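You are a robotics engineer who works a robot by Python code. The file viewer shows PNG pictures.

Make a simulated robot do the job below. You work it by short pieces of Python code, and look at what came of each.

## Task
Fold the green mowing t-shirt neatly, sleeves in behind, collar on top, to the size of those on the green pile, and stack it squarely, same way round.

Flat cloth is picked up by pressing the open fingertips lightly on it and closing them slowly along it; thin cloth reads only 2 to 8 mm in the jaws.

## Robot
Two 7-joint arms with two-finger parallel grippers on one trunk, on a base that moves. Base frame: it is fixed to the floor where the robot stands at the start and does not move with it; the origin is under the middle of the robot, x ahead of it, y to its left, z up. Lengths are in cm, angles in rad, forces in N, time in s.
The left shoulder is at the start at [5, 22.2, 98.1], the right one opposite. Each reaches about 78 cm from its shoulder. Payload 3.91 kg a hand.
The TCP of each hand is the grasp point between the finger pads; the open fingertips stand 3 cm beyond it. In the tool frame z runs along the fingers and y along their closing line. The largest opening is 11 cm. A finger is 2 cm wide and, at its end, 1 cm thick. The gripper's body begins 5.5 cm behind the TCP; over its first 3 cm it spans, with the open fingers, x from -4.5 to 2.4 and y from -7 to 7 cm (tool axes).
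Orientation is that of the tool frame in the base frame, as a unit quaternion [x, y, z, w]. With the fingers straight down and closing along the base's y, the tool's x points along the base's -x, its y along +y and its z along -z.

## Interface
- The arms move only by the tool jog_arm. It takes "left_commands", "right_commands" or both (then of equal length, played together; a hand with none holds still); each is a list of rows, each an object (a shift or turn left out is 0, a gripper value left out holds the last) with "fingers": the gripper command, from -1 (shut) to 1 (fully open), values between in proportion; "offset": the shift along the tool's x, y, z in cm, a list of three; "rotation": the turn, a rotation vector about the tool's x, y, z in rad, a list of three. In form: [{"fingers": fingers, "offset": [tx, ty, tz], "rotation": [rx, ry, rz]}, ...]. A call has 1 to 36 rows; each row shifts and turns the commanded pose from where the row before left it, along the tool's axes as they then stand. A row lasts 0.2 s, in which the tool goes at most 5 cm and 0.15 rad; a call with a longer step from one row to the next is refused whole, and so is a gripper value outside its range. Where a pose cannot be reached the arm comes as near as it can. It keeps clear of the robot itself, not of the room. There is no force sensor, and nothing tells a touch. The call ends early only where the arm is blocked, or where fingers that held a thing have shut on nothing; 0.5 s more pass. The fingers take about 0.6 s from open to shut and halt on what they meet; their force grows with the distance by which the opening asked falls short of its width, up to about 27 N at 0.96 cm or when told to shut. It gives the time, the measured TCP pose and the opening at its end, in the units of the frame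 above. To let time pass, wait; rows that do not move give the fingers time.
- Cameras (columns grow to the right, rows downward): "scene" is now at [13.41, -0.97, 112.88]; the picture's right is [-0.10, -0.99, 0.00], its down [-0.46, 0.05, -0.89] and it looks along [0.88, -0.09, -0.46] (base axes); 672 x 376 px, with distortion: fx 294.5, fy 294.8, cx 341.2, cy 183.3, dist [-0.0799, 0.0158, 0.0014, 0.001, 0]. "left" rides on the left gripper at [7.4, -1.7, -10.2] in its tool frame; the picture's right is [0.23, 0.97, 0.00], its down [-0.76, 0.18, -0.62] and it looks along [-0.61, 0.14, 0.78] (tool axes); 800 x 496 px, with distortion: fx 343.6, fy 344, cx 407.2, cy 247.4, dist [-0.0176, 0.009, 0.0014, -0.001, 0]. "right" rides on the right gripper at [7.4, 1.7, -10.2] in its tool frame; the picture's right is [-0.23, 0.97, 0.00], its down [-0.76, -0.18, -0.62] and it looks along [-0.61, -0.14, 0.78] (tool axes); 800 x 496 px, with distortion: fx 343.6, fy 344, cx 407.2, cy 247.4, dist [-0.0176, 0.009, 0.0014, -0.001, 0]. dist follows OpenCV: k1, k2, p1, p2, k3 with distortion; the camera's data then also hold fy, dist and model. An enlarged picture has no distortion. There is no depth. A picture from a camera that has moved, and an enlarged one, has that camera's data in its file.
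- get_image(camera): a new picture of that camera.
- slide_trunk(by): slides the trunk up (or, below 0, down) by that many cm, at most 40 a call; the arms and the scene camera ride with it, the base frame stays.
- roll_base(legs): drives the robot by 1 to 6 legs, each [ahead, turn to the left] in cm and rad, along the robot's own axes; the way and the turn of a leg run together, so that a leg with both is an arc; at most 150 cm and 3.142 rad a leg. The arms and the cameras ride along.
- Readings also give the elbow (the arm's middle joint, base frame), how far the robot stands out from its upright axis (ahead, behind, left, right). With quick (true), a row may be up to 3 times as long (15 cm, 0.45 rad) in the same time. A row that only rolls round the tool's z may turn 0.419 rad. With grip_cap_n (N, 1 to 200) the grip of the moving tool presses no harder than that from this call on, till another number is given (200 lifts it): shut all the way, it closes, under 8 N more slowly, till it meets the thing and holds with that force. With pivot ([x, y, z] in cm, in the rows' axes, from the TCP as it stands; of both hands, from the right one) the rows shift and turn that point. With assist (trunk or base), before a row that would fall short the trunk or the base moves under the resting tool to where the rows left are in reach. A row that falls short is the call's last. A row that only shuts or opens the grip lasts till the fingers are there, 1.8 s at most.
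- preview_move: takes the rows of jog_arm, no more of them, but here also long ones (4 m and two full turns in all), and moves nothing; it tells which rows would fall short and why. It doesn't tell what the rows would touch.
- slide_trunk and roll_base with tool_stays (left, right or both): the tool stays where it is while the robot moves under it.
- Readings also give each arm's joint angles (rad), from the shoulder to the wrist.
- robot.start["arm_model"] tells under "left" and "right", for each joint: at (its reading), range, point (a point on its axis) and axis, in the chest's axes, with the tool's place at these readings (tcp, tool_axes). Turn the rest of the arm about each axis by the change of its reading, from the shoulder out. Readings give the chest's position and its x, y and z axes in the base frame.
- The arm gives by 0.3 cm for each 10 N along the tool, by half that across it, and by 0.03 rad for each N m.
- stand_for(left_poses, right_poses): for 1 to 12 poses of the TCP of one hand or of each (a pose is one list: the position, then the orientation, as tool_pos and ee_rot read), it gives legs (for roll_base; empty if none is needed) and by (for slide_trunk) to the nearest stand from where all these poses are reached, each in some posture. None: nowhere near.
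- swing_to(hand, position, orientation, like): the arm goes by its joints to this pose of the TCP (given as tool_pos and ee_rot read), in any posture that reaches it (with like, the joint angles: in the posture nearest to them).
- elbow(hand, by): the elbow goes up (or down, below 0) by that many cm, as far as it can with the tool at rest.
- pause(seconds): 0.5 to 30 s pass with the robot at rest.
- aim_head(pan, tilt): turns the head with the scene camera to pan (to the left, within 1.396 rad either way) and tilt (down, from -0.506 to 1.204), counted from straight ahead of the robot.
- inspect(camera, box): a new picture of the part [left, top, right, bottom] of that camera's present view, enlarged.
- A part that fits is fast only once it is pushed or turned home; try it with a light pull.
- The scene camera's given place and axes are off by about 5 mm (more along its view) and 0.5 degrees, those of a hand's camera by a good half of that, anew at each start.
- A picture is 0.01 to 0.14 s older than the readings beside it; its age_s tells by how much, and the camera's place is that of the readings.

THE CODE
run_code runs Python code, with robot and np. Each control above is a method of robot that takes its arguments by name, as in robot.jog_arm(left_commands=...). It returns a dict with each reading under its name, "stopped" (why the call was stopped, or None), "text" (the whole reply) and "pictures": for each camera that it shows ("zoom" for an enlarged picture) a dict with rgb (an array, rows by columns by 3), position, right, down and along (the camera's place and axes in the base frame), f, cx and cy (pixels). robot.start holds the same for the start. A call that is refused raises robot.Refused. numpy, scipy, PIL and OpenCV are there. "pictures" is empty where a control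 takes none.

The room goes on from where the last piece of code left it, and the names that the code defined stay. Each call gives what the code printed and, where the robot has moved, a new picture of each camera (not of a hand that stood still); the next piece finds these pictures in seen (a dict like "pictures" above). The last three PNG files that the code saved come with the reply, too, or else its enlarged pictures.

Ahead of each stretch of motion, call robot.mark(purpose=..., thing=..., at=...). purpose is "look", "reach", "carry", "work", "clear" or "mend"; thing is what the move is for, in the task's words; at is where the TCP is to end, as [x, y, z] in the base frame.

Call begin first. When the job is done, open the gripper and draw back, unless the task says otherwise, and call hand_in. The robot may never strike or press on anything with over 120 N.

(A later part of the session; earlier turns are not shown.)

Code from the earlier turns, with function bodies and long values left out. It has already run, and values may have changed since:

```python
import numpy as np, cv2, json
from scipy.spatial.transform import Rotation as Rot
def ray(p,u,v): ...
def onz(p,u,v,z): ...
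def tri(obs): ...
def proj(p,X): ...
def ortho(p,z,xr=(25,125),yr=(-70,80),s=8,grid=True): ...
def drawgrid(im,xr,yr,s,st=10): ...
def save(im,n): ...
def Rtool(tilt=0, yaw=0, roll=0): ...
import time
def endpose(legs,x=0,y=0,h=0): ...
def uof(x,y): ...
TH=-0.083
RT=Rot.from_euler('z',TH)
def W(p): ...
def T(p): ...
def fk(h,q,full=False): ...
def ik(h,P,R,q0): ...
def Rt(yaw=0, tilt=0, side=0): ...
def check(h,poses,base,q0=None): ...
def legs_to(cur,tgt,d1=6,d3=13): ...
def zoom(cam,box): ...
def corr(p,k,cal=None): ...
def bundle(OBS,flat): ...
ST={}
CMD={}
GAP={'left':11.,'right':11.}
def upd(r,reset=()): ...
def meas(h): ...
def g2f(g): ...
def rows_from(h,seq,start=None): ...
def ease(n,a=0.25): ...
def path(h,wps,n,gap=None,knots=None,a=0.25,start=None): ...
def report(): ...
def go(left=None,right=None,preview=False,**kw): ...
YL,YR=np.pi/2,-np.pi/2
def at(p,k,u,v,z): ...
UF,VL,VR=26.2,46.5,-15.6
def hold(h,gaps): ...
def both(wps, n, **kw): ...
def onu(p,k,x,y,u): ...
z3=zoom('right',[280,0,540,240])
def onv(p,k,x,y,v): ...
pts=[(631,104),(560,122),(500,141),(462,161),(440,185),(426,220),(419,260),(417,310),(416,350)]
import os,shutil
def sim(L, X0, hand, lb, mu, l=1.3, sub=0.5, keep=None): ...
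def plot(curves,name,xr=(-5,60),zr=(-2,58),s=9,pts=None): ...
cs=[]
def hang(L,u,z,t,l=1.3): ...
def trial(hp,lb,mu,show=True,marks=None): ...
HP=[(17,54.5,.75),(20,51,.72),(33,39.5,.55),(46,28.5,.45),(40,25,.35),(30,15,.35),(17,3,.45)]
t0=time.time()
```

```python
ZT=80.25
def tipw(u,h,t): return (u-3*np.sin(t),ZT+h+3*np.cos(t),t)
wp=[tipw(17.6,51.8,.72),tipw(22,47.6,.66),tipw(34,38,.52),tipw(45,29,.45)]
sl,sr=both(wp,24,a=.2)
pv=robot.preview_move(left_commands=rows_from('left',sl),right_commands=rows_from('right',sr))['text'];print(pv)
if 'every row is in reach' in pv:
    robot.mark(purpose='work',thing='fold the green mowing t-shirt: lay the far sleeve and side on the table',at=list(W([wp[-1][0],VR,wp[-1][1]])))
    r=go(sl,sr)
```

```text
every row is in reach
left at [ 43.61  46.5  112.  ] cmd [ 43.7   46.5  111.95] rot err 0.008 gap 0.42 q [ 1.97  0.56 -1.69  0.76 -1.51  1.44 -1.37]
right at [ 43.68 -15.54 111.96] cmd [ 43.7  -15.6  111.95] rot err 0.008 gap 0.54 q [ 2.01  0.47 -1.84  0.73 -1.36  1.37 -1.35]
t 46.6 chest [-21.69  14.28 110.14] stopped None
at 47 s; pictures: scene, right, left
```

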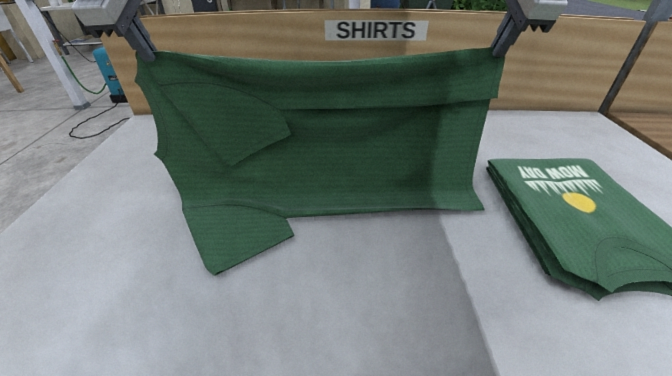

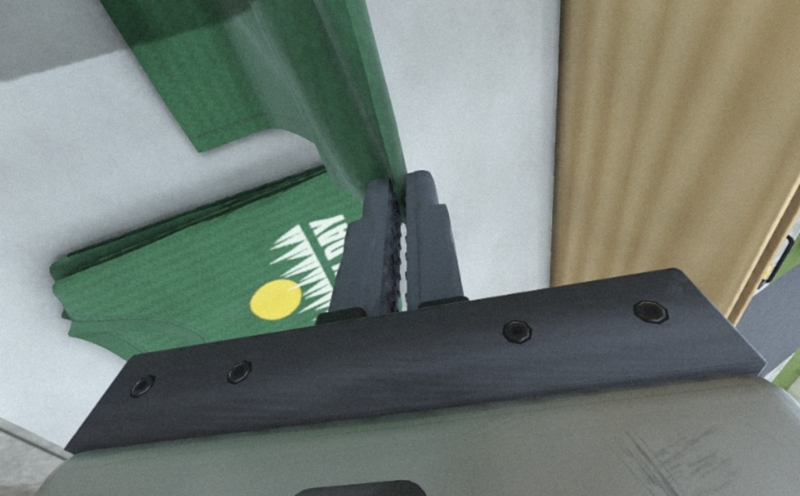

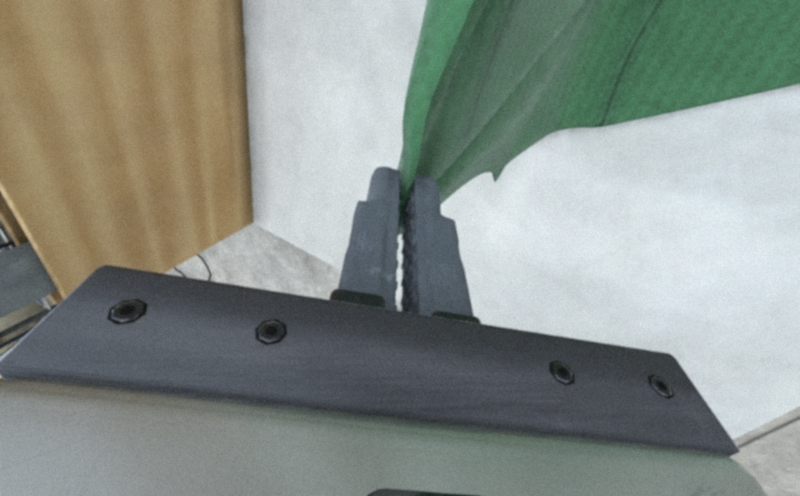

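```python
V6=dict(seen);s6=V6['scene']
for n,x,y in [('tip',215,274),('underarm',294,236),('armpit',287,218),('mid',380,212.5),('mid2',440,208.5),('hem',484,210),('sh',182,208)]:
    print(n,at(s6,'s',x,y,80.5))
print('hem r',at(V6['right'],'r',199,152,80.5),'side',at(V6['right'],'r',100,0,80.5),'sh l',at(V6['left'],'l',604,126,80.5))
for n,x,y in [('near tip',231,166),('underarm',290,133),('armpit',284,110),('mid',390,106),('hem',498,98),('top',330,61)]:
    print(n,onu(s6,'s',x,y,44))
z1=zoom('scene',[120,30,520,290])
Ts=[(k,) for k in ()]
```

```text
tip [20.09 34.7  80.5 ]
underarm [28.39 21.96 80.5 ]
armpit [33.19 23.86 80.5 ]
mid [34.32  4.83 80.5 ]
mid2 [35.16 -8.02 80.5 ]
hem [ 34.42 -17.36  80.5 ]
sh [36.54 46.99 80.5 ]
hem r [ 34.22 -17.34  80.5 ] side [34.06 -4.04 80.5 ] sh l [35.77 46.7  80.5 ]
near tip [44.   36.95 85.97]
underarm [44.   23.01 93.91]
armpit [44.   23.64 98.96]
mid [44.    3.2  99.53]
hem [ 44.   -17.84 101.29]
top [ 44.    14.56 108.09]
at 47 s; pictures: 108_zoom.png
```

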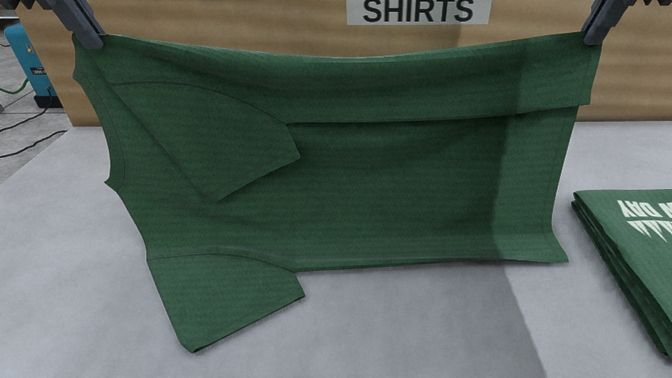

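```python
HP=[(17,54.5,.75),(17.6,51.8,.72),(22,47.6,.66),(34,38,.52),(45,29,.45),(41,26,.4),(36,22,.35),(30,15.8,.35),(24.5,9,.4),(18.3,2.5,.5)]
def trial2(hp,lb,mu,first=3):
    res=[];hp=np.array(hp,float);d=np.r_[0,np.cumsum(np.linalg.norm(np.diff(hp[:,:2],axis=0),axis=1))]
    for L in(52.3,38.6,24.4):
        o=sim(L,hang(L,*hp[0],l=1.0),hp,lb,mu);ii=[min(len(o)-1,int(x/.5)) for x in d[1:-1]]+[len(o)-1]
        res.append([o[i] for i in ii[first:]]);x=o[-1]
        print('lb',lb,'mu',mu,'L',L,'edge at reversal %.1f'%o[ii[3]][-1,0],'max u %.1f'%x[:,0].max(),'edge %.1f'%x[-1,0],'loop h %.1f'%x[x[:,0]>x[:,0].max()-8,1].max())
    return res
plot(trial2(HP,2.5,.5),'p1.png',xr=(10,55),zr=(-2,35),s=8)
plot(trial2(HP,3.5,.5),'p2.png',xr=(10,55),zr=(-2,35),s=8)
_=trial2(HP,3,.9)
```

```text
lb 2.5 mu 0.5 L 52.3 edge at reversal 16.5 max u 41.5 edge 16.5 loop h 1.9
lb 2.5 mu 0.5 L 38.6 edge at reversal 33.0 max u 42.9 edge 33.0 loop h 1.9
lb 2.5 mu 0.5 L 24.4 edge at reversal 44.7 max u 39.5 edge 39.5 loop h -0.0
lb 3.5 mu 0.5 L 52.3 edge at reversal 16.6 max u 41.6 edge 16.6 loop h 2.9
lb 3.5 mu 0.5 L 38.6 edge at reversal 33.1 max u 43.0 edge 33.0 loop h 2.9
lb 3.5 mu 0.5 L 24.4 edge at reversal 44.9 max u 40.4 edge 40.4 loop h -0.0
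lb 3 mu 0.9 L 52.3 edge at reversal 16.5 max u 41.5 edge 16.5 loop h 2.4
lb 3 mu 0.9 L 38.6 edge at reversal 33.0 max u 42.9 edge 33.0 loop h 2.4
lb 3 mu 0.9 L 24.4 edge at reversal 44.8 max u 39.7 edge 39.7 loop h -0.0
at 47 s; pictures: p1.png, p2.png
```

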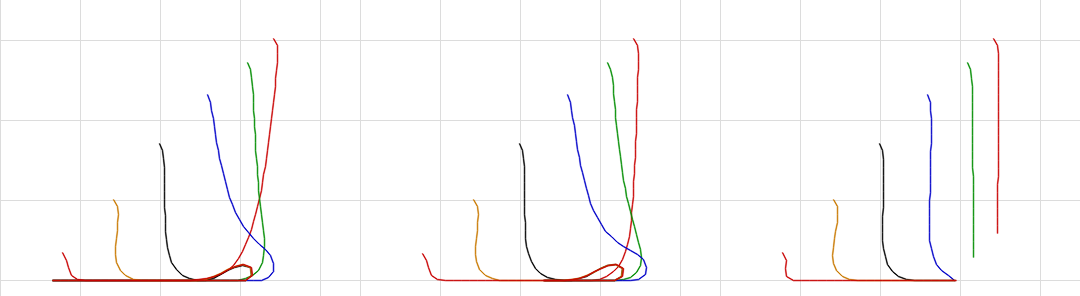

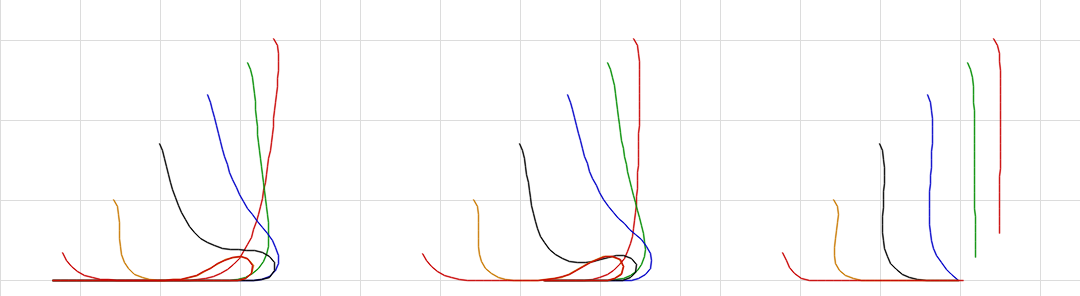

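```python
def both2(wps,n,**kw):
    # wps: (u of fingertips, height, tilt, du left, du right)
    out=[]
    for h,v,y,j in(('left',VL,YL,3),('right',VR,YR,4)):
        ww=[]
        for w in wps:
            u,z,t=tipw(w[0]+w[j],w[1],w[2]);ww.append(([u,v,z],Rt(y,t)))
        out.append(path(h,ww,n,**kw))
    return out
sl,sr=both2([(41,26.3,.4,-.2,.1),(36,22.4,.35,-.5,.3),(30,16.3,.35,-.7,.4),(24,9.5,.4,-.7,.4)],22,a=.2)
pv=robot.preview_move(left_commands=rows_from('left',sl),right_commands=rows_from('right',sr))['text'];print(pv)
if 'every row is in reach' in pv:
    robot.mark(purpose='work',thing='fold the green mowing t-shirt: lay the body over the sleeves',at=list(W([16.5,VR,85.5])))
    r=go(sl,sr)
```

```text
every row is in reach
left at [22.02 46.52 92.53] cmd [22.13 46.5  92.51] rot err 0.002 gap 0.42 q [ 1.81  1.35 -1.84  2.1  -1.83  1.23 -0.75]
right at [ 23.25 -15.61  92.52] cmd [ 23.23 -15.6   92.51] rot err 0.005 gap 0.54 q [ 2.02  1.16 -2.1   2.05 -1.78  1.13 -0.66]
t 52.2 chest [-21.7   14.28 110.08] stopped None
at 52 s; pictures: scene, right, left
```

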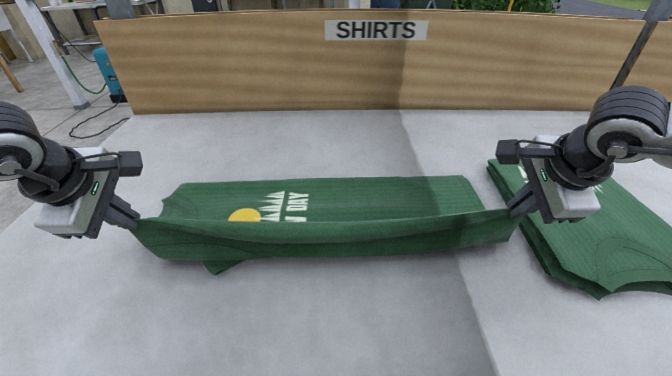

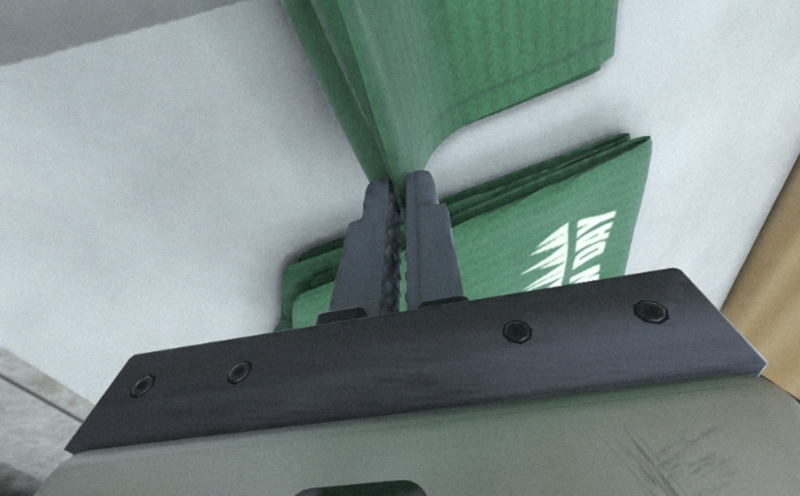

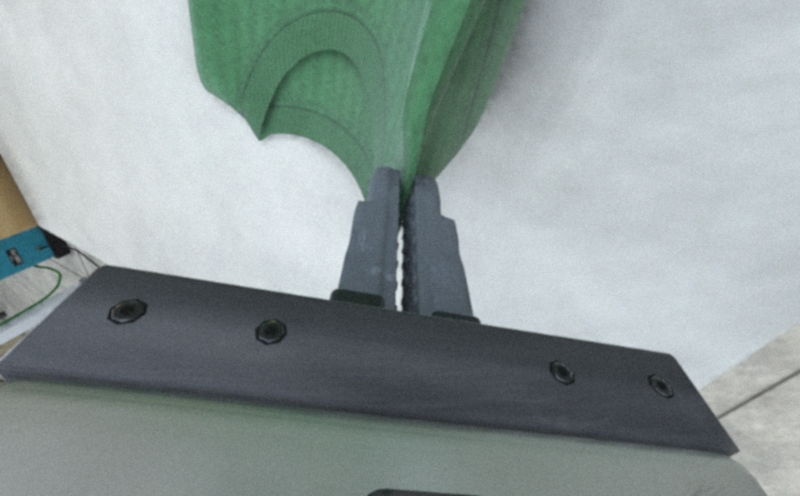

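```python
V7=dict(seen);s7=V7['scene']
for n,x,y in [('far L',182,183),('far M',290,179),('far M2',400,177),('far R',462,176),('neckF',161,200)]:
    print(n,at(s7,'s',x,y,81.3))
print(tri([(corr(s7,'s'),161,200),(corr(V7['left'],'l'),260,139)]),T(tri([(corr(s7,'s'),161,200),(corr(V7['left'],'l'),260,139)])[0]))
print('r',at(V7['right'],'r',613,55,81.3),at(V7['right'],'r',617,5,81.3),'l',at(V7['left'],'l',203,85,81.3),at(V7['left'],'l',190,5,81.3))
for n,x,y in [('flap L',165,260),('flap M',330,256),('flap R',508,240),('tip',215,274)]:
    print(n,at(s7,'s',x,y,80.6),onu(s7,'s',x,y,24))
z1=zoom('scene',[110,160,340,290]);z2=zoom('scene',[330,160,560,290]);z3=zoom('right',[300,0,640,210])
```

```text
far L [44.09 49.72 81.3 ]
far M [44.91 24.45 81.3 ]
far M2 [45.04 -1.16 81.3 ]
far R [ 45.1  -16.05  81.3 ]
neckF [38.25 52.14 81.3 ]
(array([87.42, 48.74, 81.35]), [0.03, 0.03]) [38.23 52.09 81.35]
r [ 45.54 -16.34  81.3 ] [ 45.33 -13.1   81.3 ] l [43.67 49.62 81.3 ] [43.93 44.4  81.3 ]
flap L [22.89 44.71 80.6 ] [24.   45.79 79.1 ]
flap M [23.47 15.08 80.6 ] [24.   15.1  79.91]
flap R [ 26.02 -18.7   80.6 ] [ 24.   -16.81  83.07]
tip [19.98 34.62 80.6 ] [24.   37.52 74.66]
at 53 s; pictures: 112_zoom.png, 113_zoom.png, 114_zoom.png
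```

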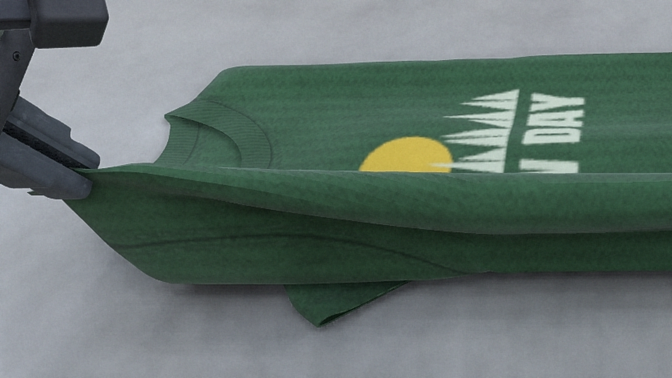

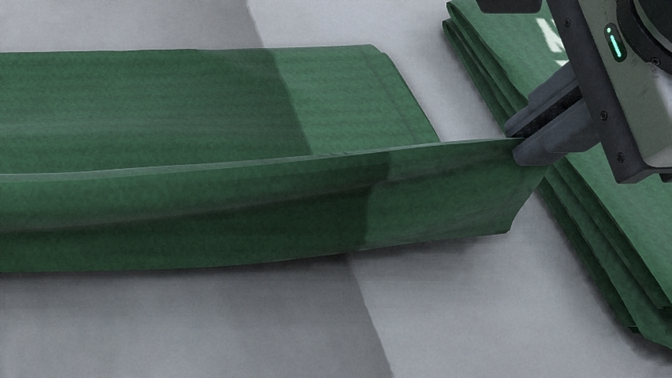

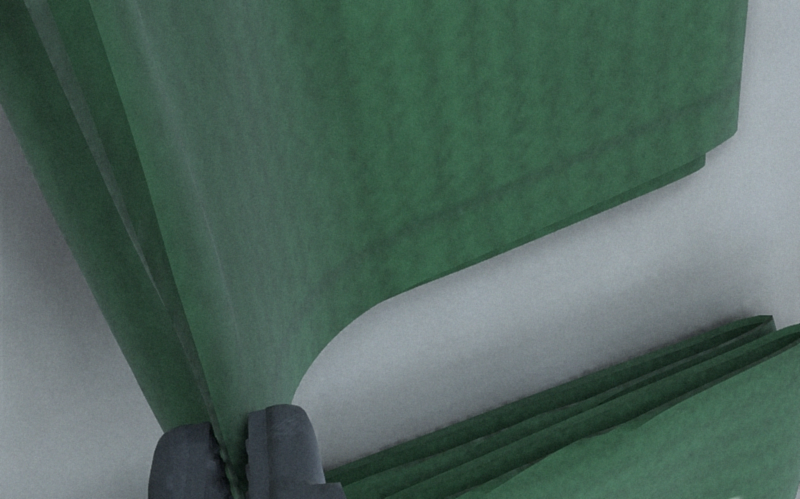

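```python
sl,sr=both2([(21.3,6.2,.5,-.6,.5),(18.5,2.3,.6,-.6,.6)],10,a=.4)
r=go(sl,sr)
```

```text
left at [16.18 46.58 85.06] cmd [16.21 46.5  85.03] rot err 0.004 gap 0.42 q [ 1.59  1.57 -1.99  2.37 -2.42  0.94 -0.47]
right at [ 17.44 -15.62  85.02] cmd [ 17.41 -15.6   85.03] rot err 0.004 gap 0.54 q [ 1.73  1.38 -2.13  2.33 -2.44  0.98 -0.33]
t 54.9 chest [-21.69  14.28 110.02] stopped None
at 55 s; pictures: scene, right, left
```

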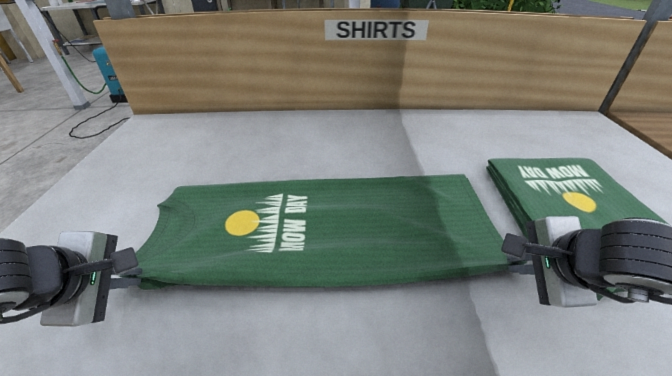

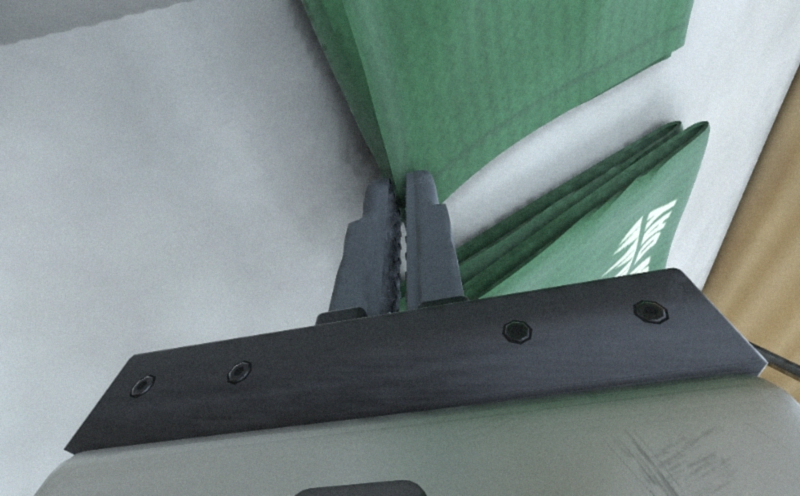

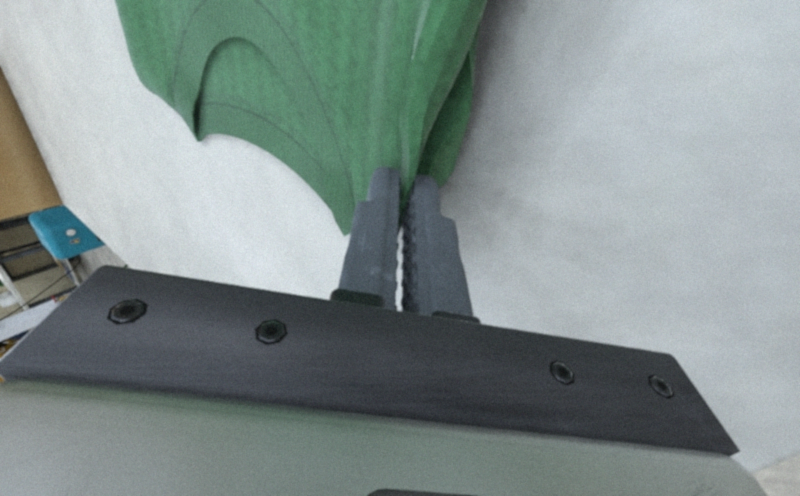

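```python
V8=dict(seen)
def orthoT(p,k,z,ur=(0,60),vr=(-60,60),s=9,st=5):
    p=corr(p,k);us=np.arange(ur[1],ur[0],-1/s);vs=np.arange(vr[1],vr[0],-1/s)
    Vv,U=np.meshgrid(vs,us);P=W(np.stack([U.ravel(),Vv.ravel(),np.full(U.size,z)],1))
    uv=proj(p,P);Q=P-p['position'];dep=Q@p['along'];uv[dep<0.35*np.linalg.norm(Q,axis=1)]=-1
    uv=uv.reshape(U.shape+(2,)).astype(np.float32)
    im=cv2.remap(np.ascontiguousarray(p['rgb']),uv[...,0],uv[...,1],cv2.INTER_CUBIC)
    im=np.clip(255*(im/255.)**0.8,0,255).astype(np.uint8)
    return drawgrid(im,ur,vr,s,st)
save(orthoT(V8['scene'],'s',81.3,(5,55),(-30,60),12),'o1.png')
z1=zoom('scene',[110,230,230,310]);z2=zoom('left',[330,0,560,240])
save(z1['rgb'],'z1.png');save(z2['rgb'],'z2.png')
```

```text
at 55 s; pictures: o1.png, z1.png, z2.png
```

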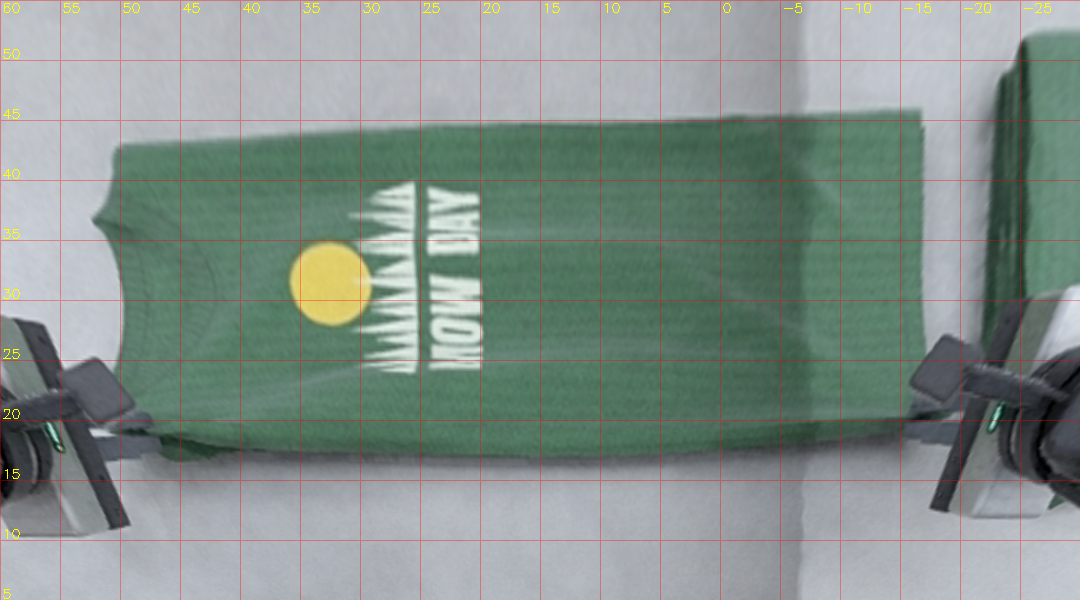

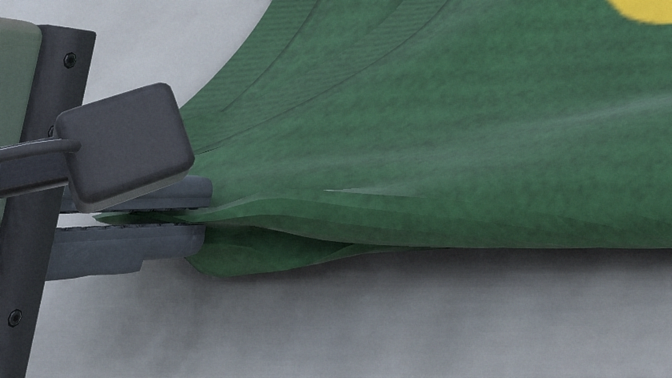

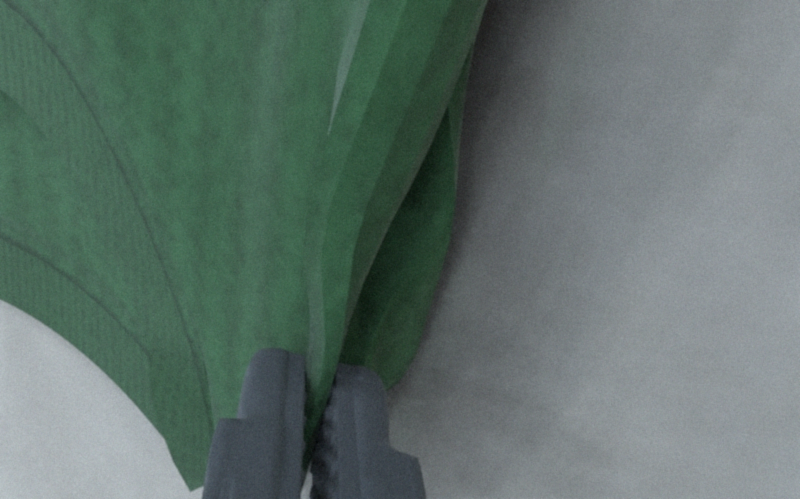

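```python
robot.mark(purpose='clear',thing='green mowing t-shirt',at=list(W([14,-10,100])))
out=[]
for h,y,y2,dv in(('left',YL,YL+0.6,-4),('right',YR,YR-0.6,5)):
    p,R=CMD[h];op=[(p.copy(),R,3.0)]
    GAP[h]=3.0
    mv=path(h,[(p+[-2.6,0,1.8],Rt(y,.58)),(p+[-3.5,0,6.5],Rt(y,.4)),(np.array([16,p[1]+dv,100]),Rt(y2,.1))],16,gap=6.0,a=.3)
    mv=[(a,b,3.0 if i<8 else min(6.0,3+.5*(i-7))) for i,(a,b,g) in enumerate(mv)]
    out.append(op+mv)
pv=robot.preview_move(left_commands=rows_from('left',out[0]),right_commands=rows_from('right',out[1]))['text'];print(pv)
if 'every row is in reach' in pv: r=go(*out)
```

```text
every row is in reach
left at [ 15.95  42.5  100.  ] cmd [ 16.   42.5 100. ] rot err 0.008 gap 5.96 q [ 1.95  1.23 -1.67  2.11 -1.41  1.66 -0.08]
right at [ 16.03 -10.62  99.93] cmd [ 16.  -10.6 100. ] rot err 0.005 gap 5.96 q [ 2.06  1.08 -1.82  2.1  -1.36  1.56  0.01]
t 60.0 chest [-21.7   14.28 110.02] stopped None
at 60 s; pictures: scene, right, left
```

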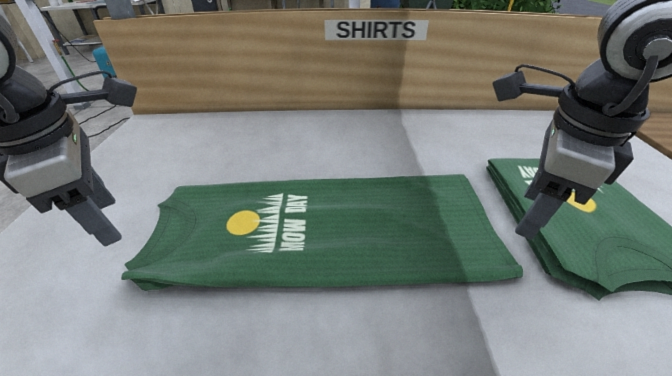

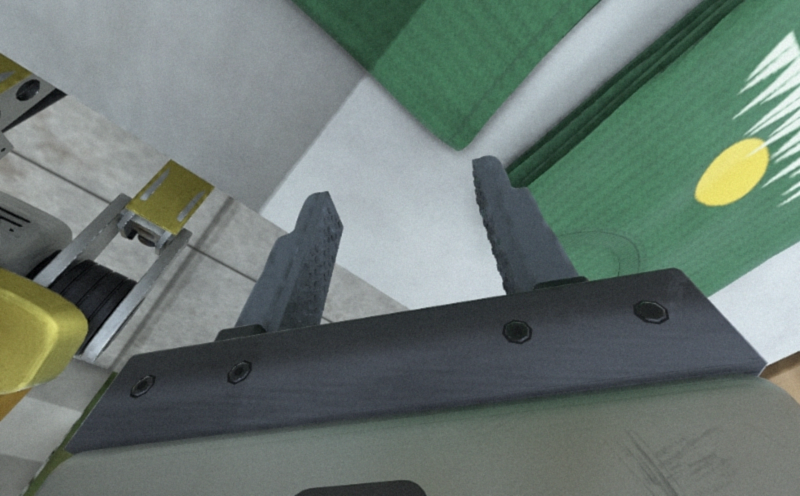

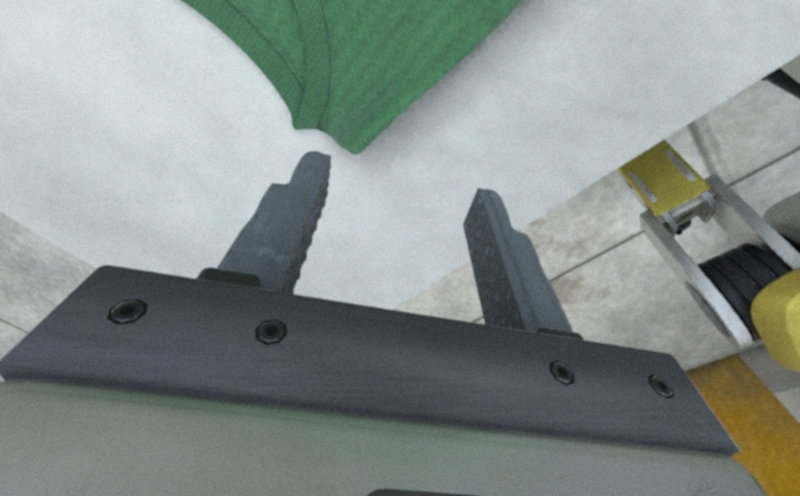

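```python
V9=dict(seen)
save(orthoT(V9['scene'],'s',81.5,(5,55),(-30,60),12),'o1.png')
z1=zoom('scene',[110,200,260,300]);z2=zoom('scene',[400,200,550,300])
save(z1['rgb'],'z1.png');save(z2['rgb'],'z2.png')
s9=corr(V9['scene'],'s');l9=corr(V9['left'],'l');r9=corr(V9['right'],'r')
for n,o in [('neckN',[(s9,124,265),(l9,295,127)]),('shoulder corner',[(s9,122,277),(l9,357,153)]),('hem corner',[(s9,522,270),(r9,462,150)])]:
    x,e=tri(o);print(n,T(x),e)
```

```text
neckN [22.05 52.09 80.2 ] [0.12, 0.12]
shoulder corner [17.21 48.16 83.71] [0.02, 0.02]
hem corner [ 18.21 -17.    82.18] [0.08, 0.08]
at 60 s; pictures: o1.png, z1.png, z2.png
```

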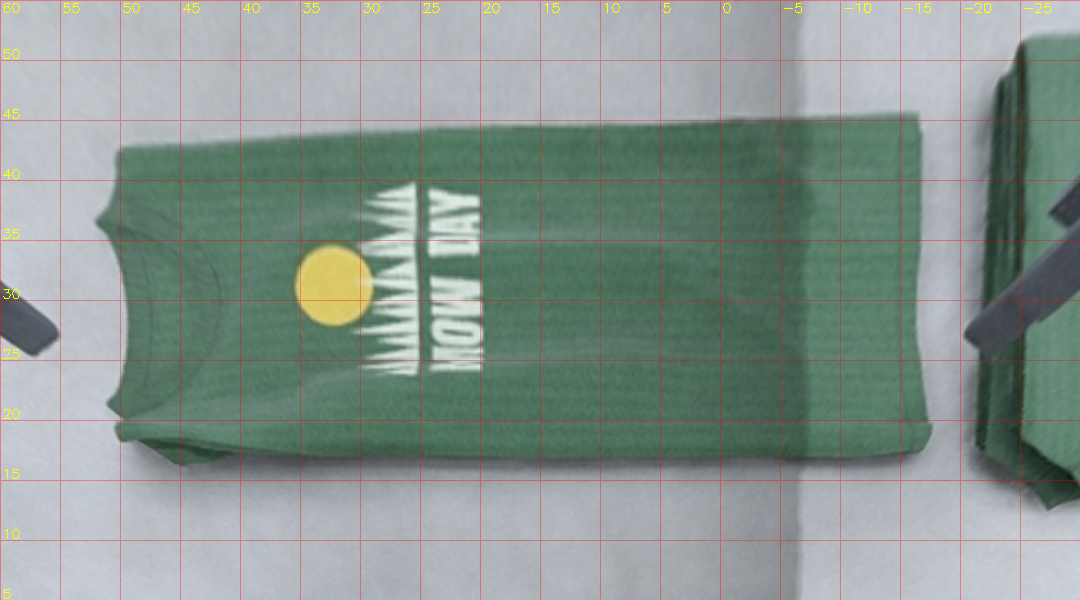

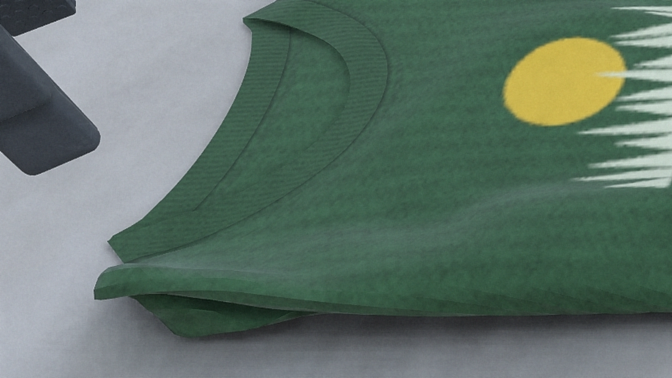

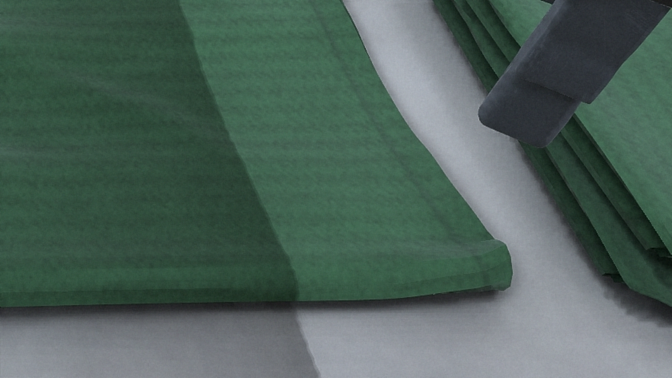

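```python
cur=ST['robot x, y, heading'];print(cur,T([cur[0],cur[1],0]))
res=set()
for hand in('left','right'):
  for z,t in((118,1.3),(100,1.0)):
    for u in (58,64,70,76,82):
      for v in (-20,10):
        q=list((RT*Rt(0,t)).as_quat())
        r=robot.stand_for(**{hand+'_poses':[list(W([u,v,z]))+q]})
        if r['legs'] is None: continue
        e=endpose(r['legs'],*cur);tt=T([e[0],e[1],0]);res.add((round(float(e[2]-TH),2),r['by'],round(float(tt[0]),1),round(float(tt[1]),1)))
for x in sorted(res): print(x)
for n,o in [('plate r',(r9,172,161)),('plate r2',(r9,215,187)),('plate l',(l9,665,140)),('plate l2',(l9,620,168))]:
    print(n,[T(onz(o[0],o[1],o[2],z)) for z in(0,10,30,50)])
```

```text
[24.42, 15.81, -0.099] [-21.82  14.05   0.  ]
(-1.06, -20.0, -14.9, -23.6)
(-1.06, -20.0, -14.8, -16.1)
(-1.06, -20.0, -14.4, 6.4)
(-1.06, -20.0, -14.3, 13.9)
(-1.06, 0.0, -22.2, -8.4)
(-1.06, 0.0, -21.8, 14.0)
(-1.06, 10.0, -22.4, -23.4)
(-1.06, 10.0, -22.3, -15.9)
(-1.06, 10.0, -21.9, 6.6)
(-1.06, 10.0, -21.8, 14.0)
(-0.54, 10.0, -22.1, -0.9)
(0.51, -20.0, -14.4, 6.4)
(0.51, -20.0, -14.2, 21.4)
(0.51, 10.0, -21.9, 6.6)
(0.51, 10.0, -21.7, 21.5)
(1.03, -20.0, -14.7, -8.6)
(1.03, -20.0, -14.6, -1.1)
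(1.03, -20.0, -14.3, 13.9)
(1.03, 0.0, -21.8, 14.0)
(1.03, 10.0, -22.2, -8.4)
(1.03, 10.0, -22.1, -0.9)
(1.03, 10.0, -21.8, 14.0)
plate r [array([-53.2 ,  18.05,   0.  ]), array([-46.52,  15.91,  10.  ]), array([-33.17,  11.63,  30.  ]), array([-19.82,   7.35,  50.  ])]
plate r2 [array([-52.97,   3.96,   0.  ]), array([-46.31,   3.09,  10.  ]), array([-33.  ,   1.35,  30.  ]), array([-19.69,  -0.38,  50.  ])]
plate l [array([-52.73,   5.72,   0.  ]), array([-46.13,   8.59,  10.  ]), array([-32.92,  14.34,  30.  ]), array([-19.71,  20.09,  50.  ])]
plate l2 [array([-52.62,  19.77,   0.  ]), array([-46.03,  21.37,  10.  ]), array([-32.84,  24.57,  30.  ]), array([-19.65,  27.78,  50.  ])]
at 60 s; pictures: scene
```

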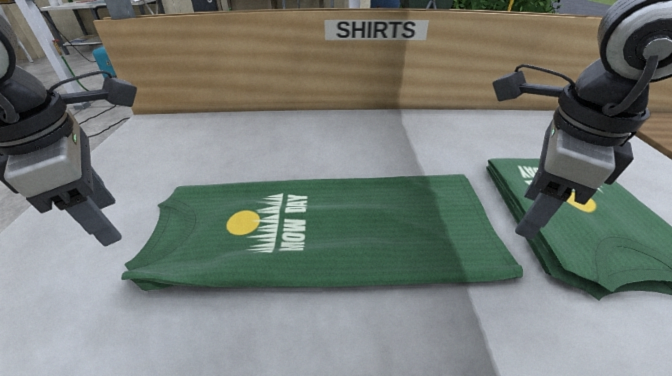

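```python
qL=np.array(ST['left_joint angles']);qR=np.array(ST['right_joint angles'])
for hd in(-0.35,-0.5):
    base=[-21.7,14.2,110,hd];print(hd)
    f=np.array([np.cos(hd),np.sin(hd),0]);lf=np.array([-np.sin(hd),np.cos(hd),0]);c0=np.array([-21.7,14.2,0])+f*36+[0,0,127]
    def Rb(yaw,t): return Rot.from_euler('z',hd)*Rt(yaw,t)
    check('left',[([41.6,16,92],Rt(np.pi)),([41.6,16,83.3],Rt(np.pi)),([41.6,16,105],Rt(np.pi,.1)),([37,17,121],Rt(np.pi+.3,.3)),(c0+lf*11,Rb(1.5*np.pi,.5))],base,qL)
    check('right',[([19.5,15.3,92],Rt(-np.pi)),([19.5,15.3,83.3],Rt(-np.pi)),([19.5,15.3,105],Rt(-np.pi,.1)),([16,10.5,121],Rt(-np.pi+.3,.3)),(c0-lf*11,Rb(-.5*np.pi,.5))],base,qR)
print('place')
for ub in(-21.8,-15):
    base=[ub,-36,110,0]
    check('left',[([13,-26,124],Rt(1.5*np.pi,.4)),([32,-26,104],Rt(1.5*np.pi,.1)),([48,-26,88.5],Rt(1.5*np.pi,.15))],base,[2.4,.5,-1.8,1.4,-1.2,1.6,2.4])
    check('right',[([13,-48,124],Rt(-.5*np.pi,.4)),([32,-48,104],Rt(-.5*np.pi,.1)),([48,-48,88.5],Rt(-.5*np.pi,.15))],base,[2.4,.5,-1.8,1.4,-1.2,1.6,-.7])
```

```text
-0.35
left [41.6 16.  92. ] err 0.00 [ 1.68  0.48 -1.78  0.95 -1.4   1.5   0.81] elb [ 20.26  35.37 112.69]
left [41.6 16.  83.3] err 0.00 [ 1.49  0.46 -1.71  0.91 -1.52  1.39  0.79] elb [ 20.3   34.8  107.44]
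left [ 41.6  16.  105. ] err 0.00 [ 1.97  0.46 -1.88  0.95 -1.28  1.61  0.8 ] elb [ 18.59  35.34 120.16]
left [ 37  17 121] err 0.00 [ 2.35  0.45 -1.98  1.05 -1.19  1.7   1.15] elb [ 13.37  37.11 128.92]
left [ 15.89  12.19 127.  ] err 0.01 [ 2.68  0.55 -1.72  1.7  -1.04  1.68  2.71] elb [  6.69  42.32 133.48]
right [19.5 15.3 92. ] err 0.01 [ 1.69 -0.24 -1.68  1.23 -1.41  1.48  1.11] elb [  5.    -9.56 113.27]
right [19.5 15.3 83.3] err 0.01 [ 1.43 -0.25 -1.67  1.19 -1.68  1.46  1.11] elb [  4.89  -9.35 105.76]
right [ 19.5  15.3 105. ] err 0.01 [ 2.06 -0.22 -1.66  1.21 -1.15  1.51  1.07] elb [  2.12  -9.05 123.19]
right [ 16.   10.5 121. ] err 0.00 [ 2.44 -0.02 -1.62  1.28 -0.96  1.58  0.68] elb [ -5.73 -12.56 132.7 ]
right [  8.35  -8.48 127.  ] err 0.00 [ 2.62  0.56 -1.64  1.7  -1.08  1.73 -0.41] elb [-16.97 -26.14 132.71]
-0.5
left [41.6 16.  92. ] err 0.00 [ 1.71  0.77 -1.79  1.2  -1.43  1.5   0.91] elb [ 22.39  37.48 112.81]
left [41.6 16.  83.3] err 0.00 [ 1.49  0.76 -1.7   1.16 -1.55  1.38  0.9 ] elb [ 22.55  36.97 107.85]
left [ 41.6  16.  105. ] err 0.00 [ 2.04  0.73 -1.91  1.19 -1.33  1.62  0.91] elb [ 20.77  37.44 119.99]
left [ 37  17 121] err 0.00 [ 2.45  0.68 -2.02  1.24 -1.24  1.75  1.24] elb [ 15.77  38.69 128.22]
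left [ 15.17   6.59 127.  ] err 0.01 [ 2.68  0.55 -1.72  1.7  -1.04  1.68  2.71] elb [ 10.57  37.76 133.48]
right [19.5 15.3 92. ] err 0.75 [ 1.61 -0.4  -1.57  1.1  -1.54  1.56  1.  ] elb [  1.83  -8.63 110.93]
right [19.5 15.3 83.3] err 0.87 [ 1.33 -0.4  -1.57  1.07 -1.81  1.53  0.98] elb [  1.15  -8.26 103.55]
right [ 19.5  15.3 105. ] err 0.20 [ 2.02 -0.4  -1.58  1.05 -1.2   1.56  0.96] elb [ -0.52  -7.35 121.67]
right [ 16.   10.5 121. ] err 0.01 [ 2.44 -0.17 -1.58  1.14 -0.95  1.57  0.57] elb [ -8.14 -10.48 132.11]
right [  4.62 -12.71 127.  ] err 0.00 [ 2.62  0.56 -1.64  1.7  -1.08  1.73 -0.41] elb [-23.05 -26.4  132.71]
place
left [ 13 -26 124] err 0.01 [ 2.68  0.54 -1.76  1.75 -0.95  1.65  2.75] elb [ -4.56  -0.17 133.55]
left [ 32 -26 104] err 0.00 [ 2.04  0.32 -1.91  1.23 -1.17  1.49  2.4 ] elb [  9.22  -6.07 122.38]
left [ 48.  -26.   88.5] err 3.84 [ 1.53 -0.12 -1.64  0.14 -1.56  1.31  1.84] elb [ 12.45 -19.44 108.6 ]
right [ 13 -48 124] err 0.00 [ 2.6   0.61 -1.66  1.78 -1.01  1.72 -0.38] elb [ -3.42 -73.63 131.76]
right [ 32 -48 104] err 0.00 [ 2.01  0.39 -1.86  1.26 -1.22  1.52 -0.75] elb [  9.03 -67.68 121.52]
right [ 48.  -48.   88.5] err 3.54 [ 1.53 -0.09 -1.68  0.14 -1.52  1.31 -1.33] elb [ 12.61 -53.47 108.61]
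left [ 13 -26 124] err 0.01 [ 2.77  0.59 -1.67  1.9  -0.83  1.69  2.89] elb [ -0.39   1.21 133.93]
left [ 32 -26 104] err 0.00 [ 2.17  0.44 -1.97  1.59 -1.12  1.41  2.59] elb [ 13.25  -2.65 125.01]
left [ 48.  -26.   88.5] err 0.00 [ 1.58  0.11 -1.73  0.68 -1.52  1.35  2.14] elb [ 19.8  -12.44 109.83]
right [ 13 -48 124] err 0.01 [ 2.65  0.66 -1.53  1.93 -0.9   1.79 -0.21] elb [  1.63 -74.9  131.82]
right [ 32 -48 104] err 0.00 [ 2.08  0.53 -1.85  1.62 -1.22  1.5  -0.55] elb [ 13.48 -71.6  122.63]
right [ 48.  -48.   88.5] err 0.00 [ 1.57  0.17 -1.71  0.73 -1.54  1.35 -1.01] elb [ 19.67 -61.32 109.76]
at 60 s; pictures: none, as the robot has not moved
```

```python
PL=np.array([41.6,15.95,0]);PR=np.array([19.6,15.3,0])
robot.mark(purpose='reach',thing='green mowing t-shirt, middle of the strip at both edges',at=list(W(PL+[0,0,83.4])))
r=robot.roll_base(legs=[[0,-0.31]]);upd(r,('left','right'));report();print(ST['robot x, y, heading'])
sl=path('left',[(PL+[-3,3,96],Rt(np.pi-0.15)),(PL+[0,0,88],Rt(np.pi))],18,a=.3)
sr=path('right',[(PR+[-1.5,-4,96],Rt(-np.pi+0.15)),(PR+[0,0,88],Rt(-np.pi))],18,a=.3)
pv=robot.preview_move(left_commands=rows_from('left',sl),right_commands=rows_from('right',sr))['text'];print(pv)
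if 'every row is in reach' in pv: r=go(sl,sr)
```

```text
left at [ 22.88  29.3  100.01] cmd [ 22.88  29.3  100.01] rot err 0.000 gap 5.96 q [ 1.94  1.23 -1.67  2.11 -1.41  1.66 -0.08]
right at [  6.31 -21.13 100.03] cmd [  6.31 -21.13 100.03] rot err 0.000 gap 5.96 q [ 2.06  1.08 -1.81  2.1  -1.36  1.56  0.01]
t 61.6 chest [-21.7   14.28 110.02] stopped None
[24.61, 16.19, -0.421]
every row is in reach
left at [41.58 15.9  87.97] cmd [41.6  15.95 88.  ] rot err 0.003 gap 5.96 q [ 1.6   0.45 -1.76  0.92 -1.44  1.44  0.79]
right at [19.58 15.35 87.95] cmd [19.6 15.3 88. ] rot err 0.006 gap 5.96 q [ 1.75 -0.26 -1.89  1.24 -1.29  1.29  1.1 ]
t 65.7 chest [-21.7   14.27 110.09] stopped None
at 66 s; pictures: scene, right, left
```

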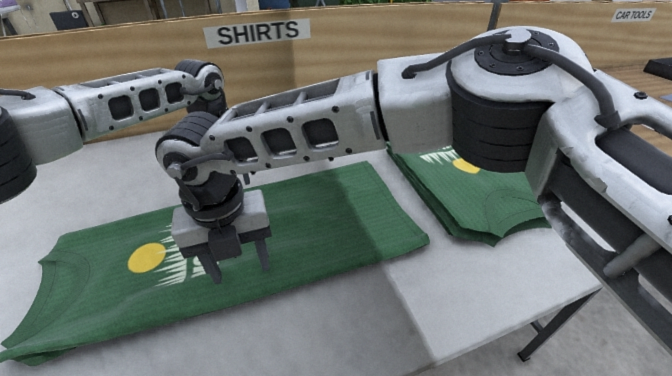

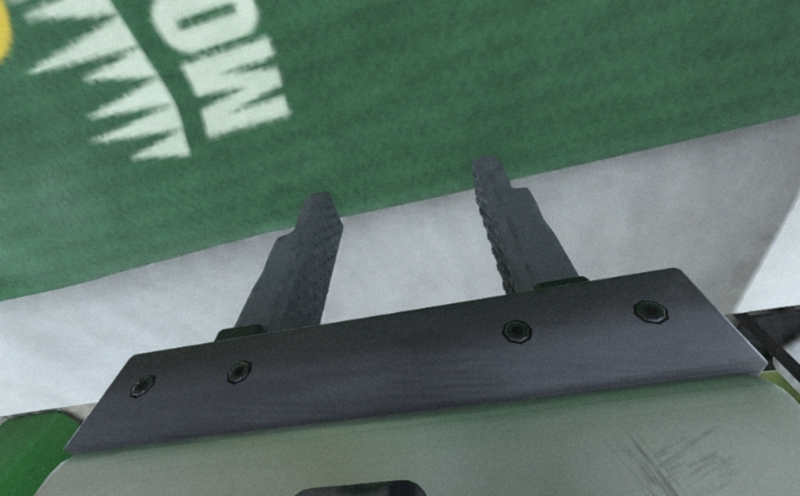

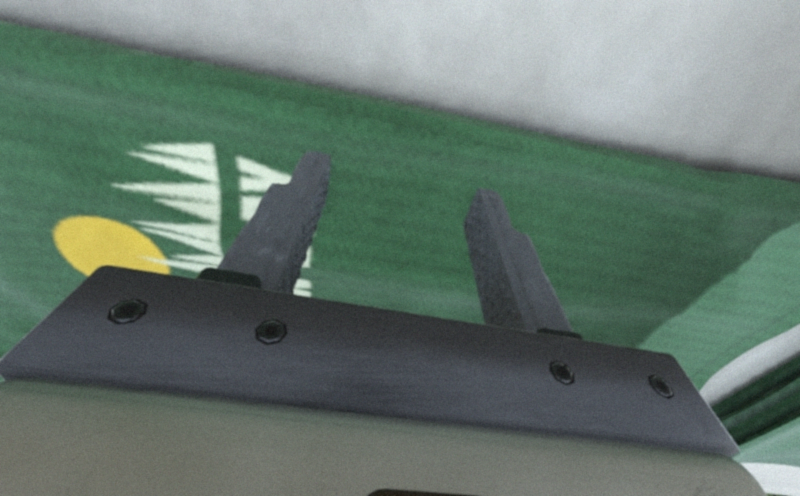

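```python
V10=dict(seen)
for z in(81,82,83):
    print(z,'near',at(V10['right'],'r',410,203,z),at(V10['right'],'r',700,140,z),at(V10['right'],'r',100,280,z),'far',at(V10['left'],'l',400,106,z),at(V10['left'],'l',100,40,z),at(V10['left'],'l',700,168,z))
rr=corr(V10['right'],'r');ll=corr(V10['left'],'l');s9=corr(V9['scene'],'s')
for n,o in [('M',[(rr,290,117),(s9,303,250)]),('grassN',[(rr,189,155),(s9,273,252)]),('grassF',[(ll,213,143),(s9,284,194)])]:
    x,e=tri(o);print(n,T(x),e)
```

```text
81 near [16.82 15.53 81.  ] [17.13  0.04 81.  ] [15.74 37.62 81.  ] far [43.87 16.57 81.  ] [43.64 29.68 81.  ] [44.49  0.07 81.  ]
82 near [17.41 15.41 82.  ] [17.7   0.82 82.  ] [16.39 36.22 82.  ] far [44.16 16.62 82.  ] [43.94 28.96 82.  ] [44.74  1.08 82.  ]
83 near [17.99 15.29 83.  ] [18.26  1.6  83.  ] [17.04 34.82 83.  ] far [44.44 16.66 83.  ] [44.23 28.24 83.  ] [44.99  2.1  83.  ]
M [23.3  19.64 82.54] [0.05, 0.05]
grassN [22.8  24.8  82.81] [0.06, 0.06]
grassF [39.95 25.35 81.02] [0.11, 0.11]
at 66 s; pictures: none, as the robot has not moved
```

```python
PL=np.array([41.3,15.95,0]);PR=np.array([19.9,15.3,0])
r=go(path('left',[(PL+[0,0,83.25],Rt(np.pi))],9,a=.5),path('right',[(PR+[0,0,83.25],Rt(-np.pi))],9,a=.5))
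```

```text
left at [41.29 15.89 83.55] cmd [41.3  15.95 83.25] rot err 0.007 gap 5.96 q [ 1.52  0.43 -1.78  0.9  -1.47  1.36  0.79]
right at [19.89 15.3  83.49] cmd [19.9  15.3  83.25] rot err 0.007 gap 5.96 q [ 1.66 -0.29 -1.96  1.19 -1.34  1.22  1.09]
t 67.8 chest [-21.77  14.27 110.11] stopped None
at 68 s; pictures: scene, right, left
```

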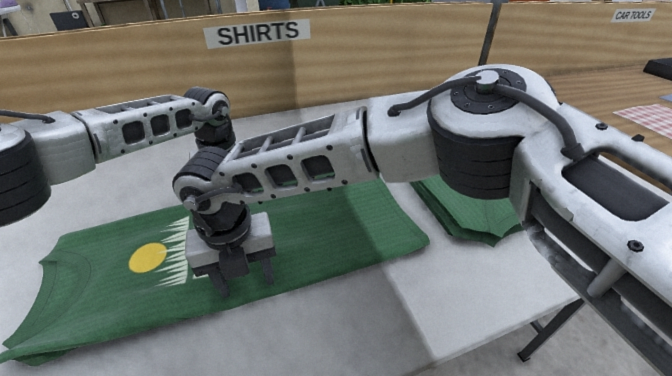

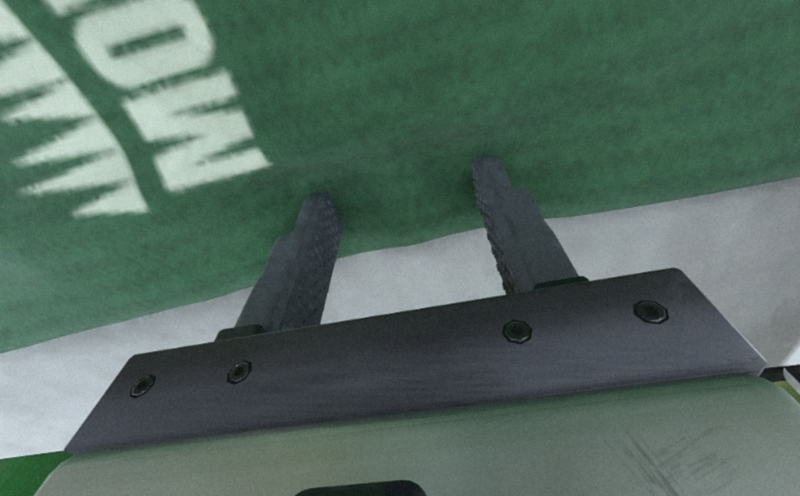

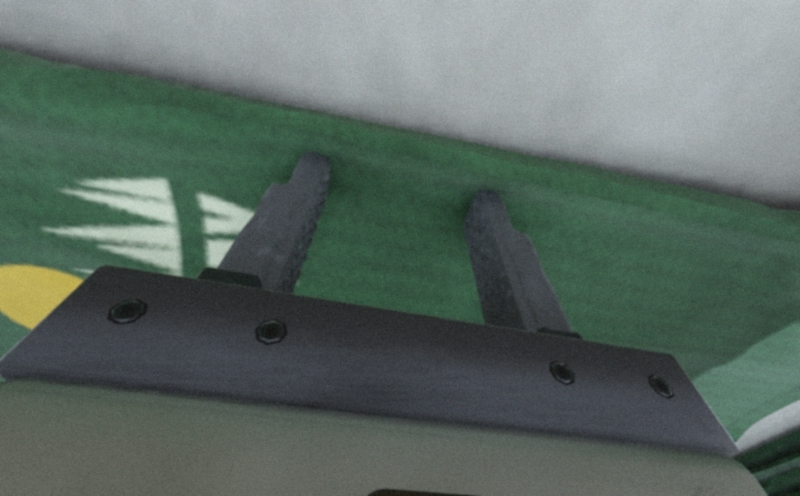

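```python
robot.mark(purpose='work',thing='pinch the middle of the green mowing t-shirt',at=list(W(PL+[0,0,83.5])))
gs=[5.45,4.9,4.3,3.7,3.1,2.5,1.9,0,0]
r=go([(PL+[0,0,83.35],Rt(np.pi),g) for g in gs],[(PR+[0,0,83.32],Rt(-np.pi),g) for g in gs])
```

```text
left at [41.28 15.89 83.7 ] cmd [41.3  15.95 83.35] rot err 0.009 gap 0.84 q [ 1.52  0.44 -1.77  0.91 -1.46  1.36  0.79]
right at [19.89 15.33 83.54] cmd [19.9  15.3  83.32] rot err 0.008 gap 0.84 q [ 1.66 -0.28 -1.95  1.2  -1.34  1.22  1.09]
t 76.4 chest [-21.77  14.28 110.09] stopped None
at 76 s; pictures: scene, right, left
```

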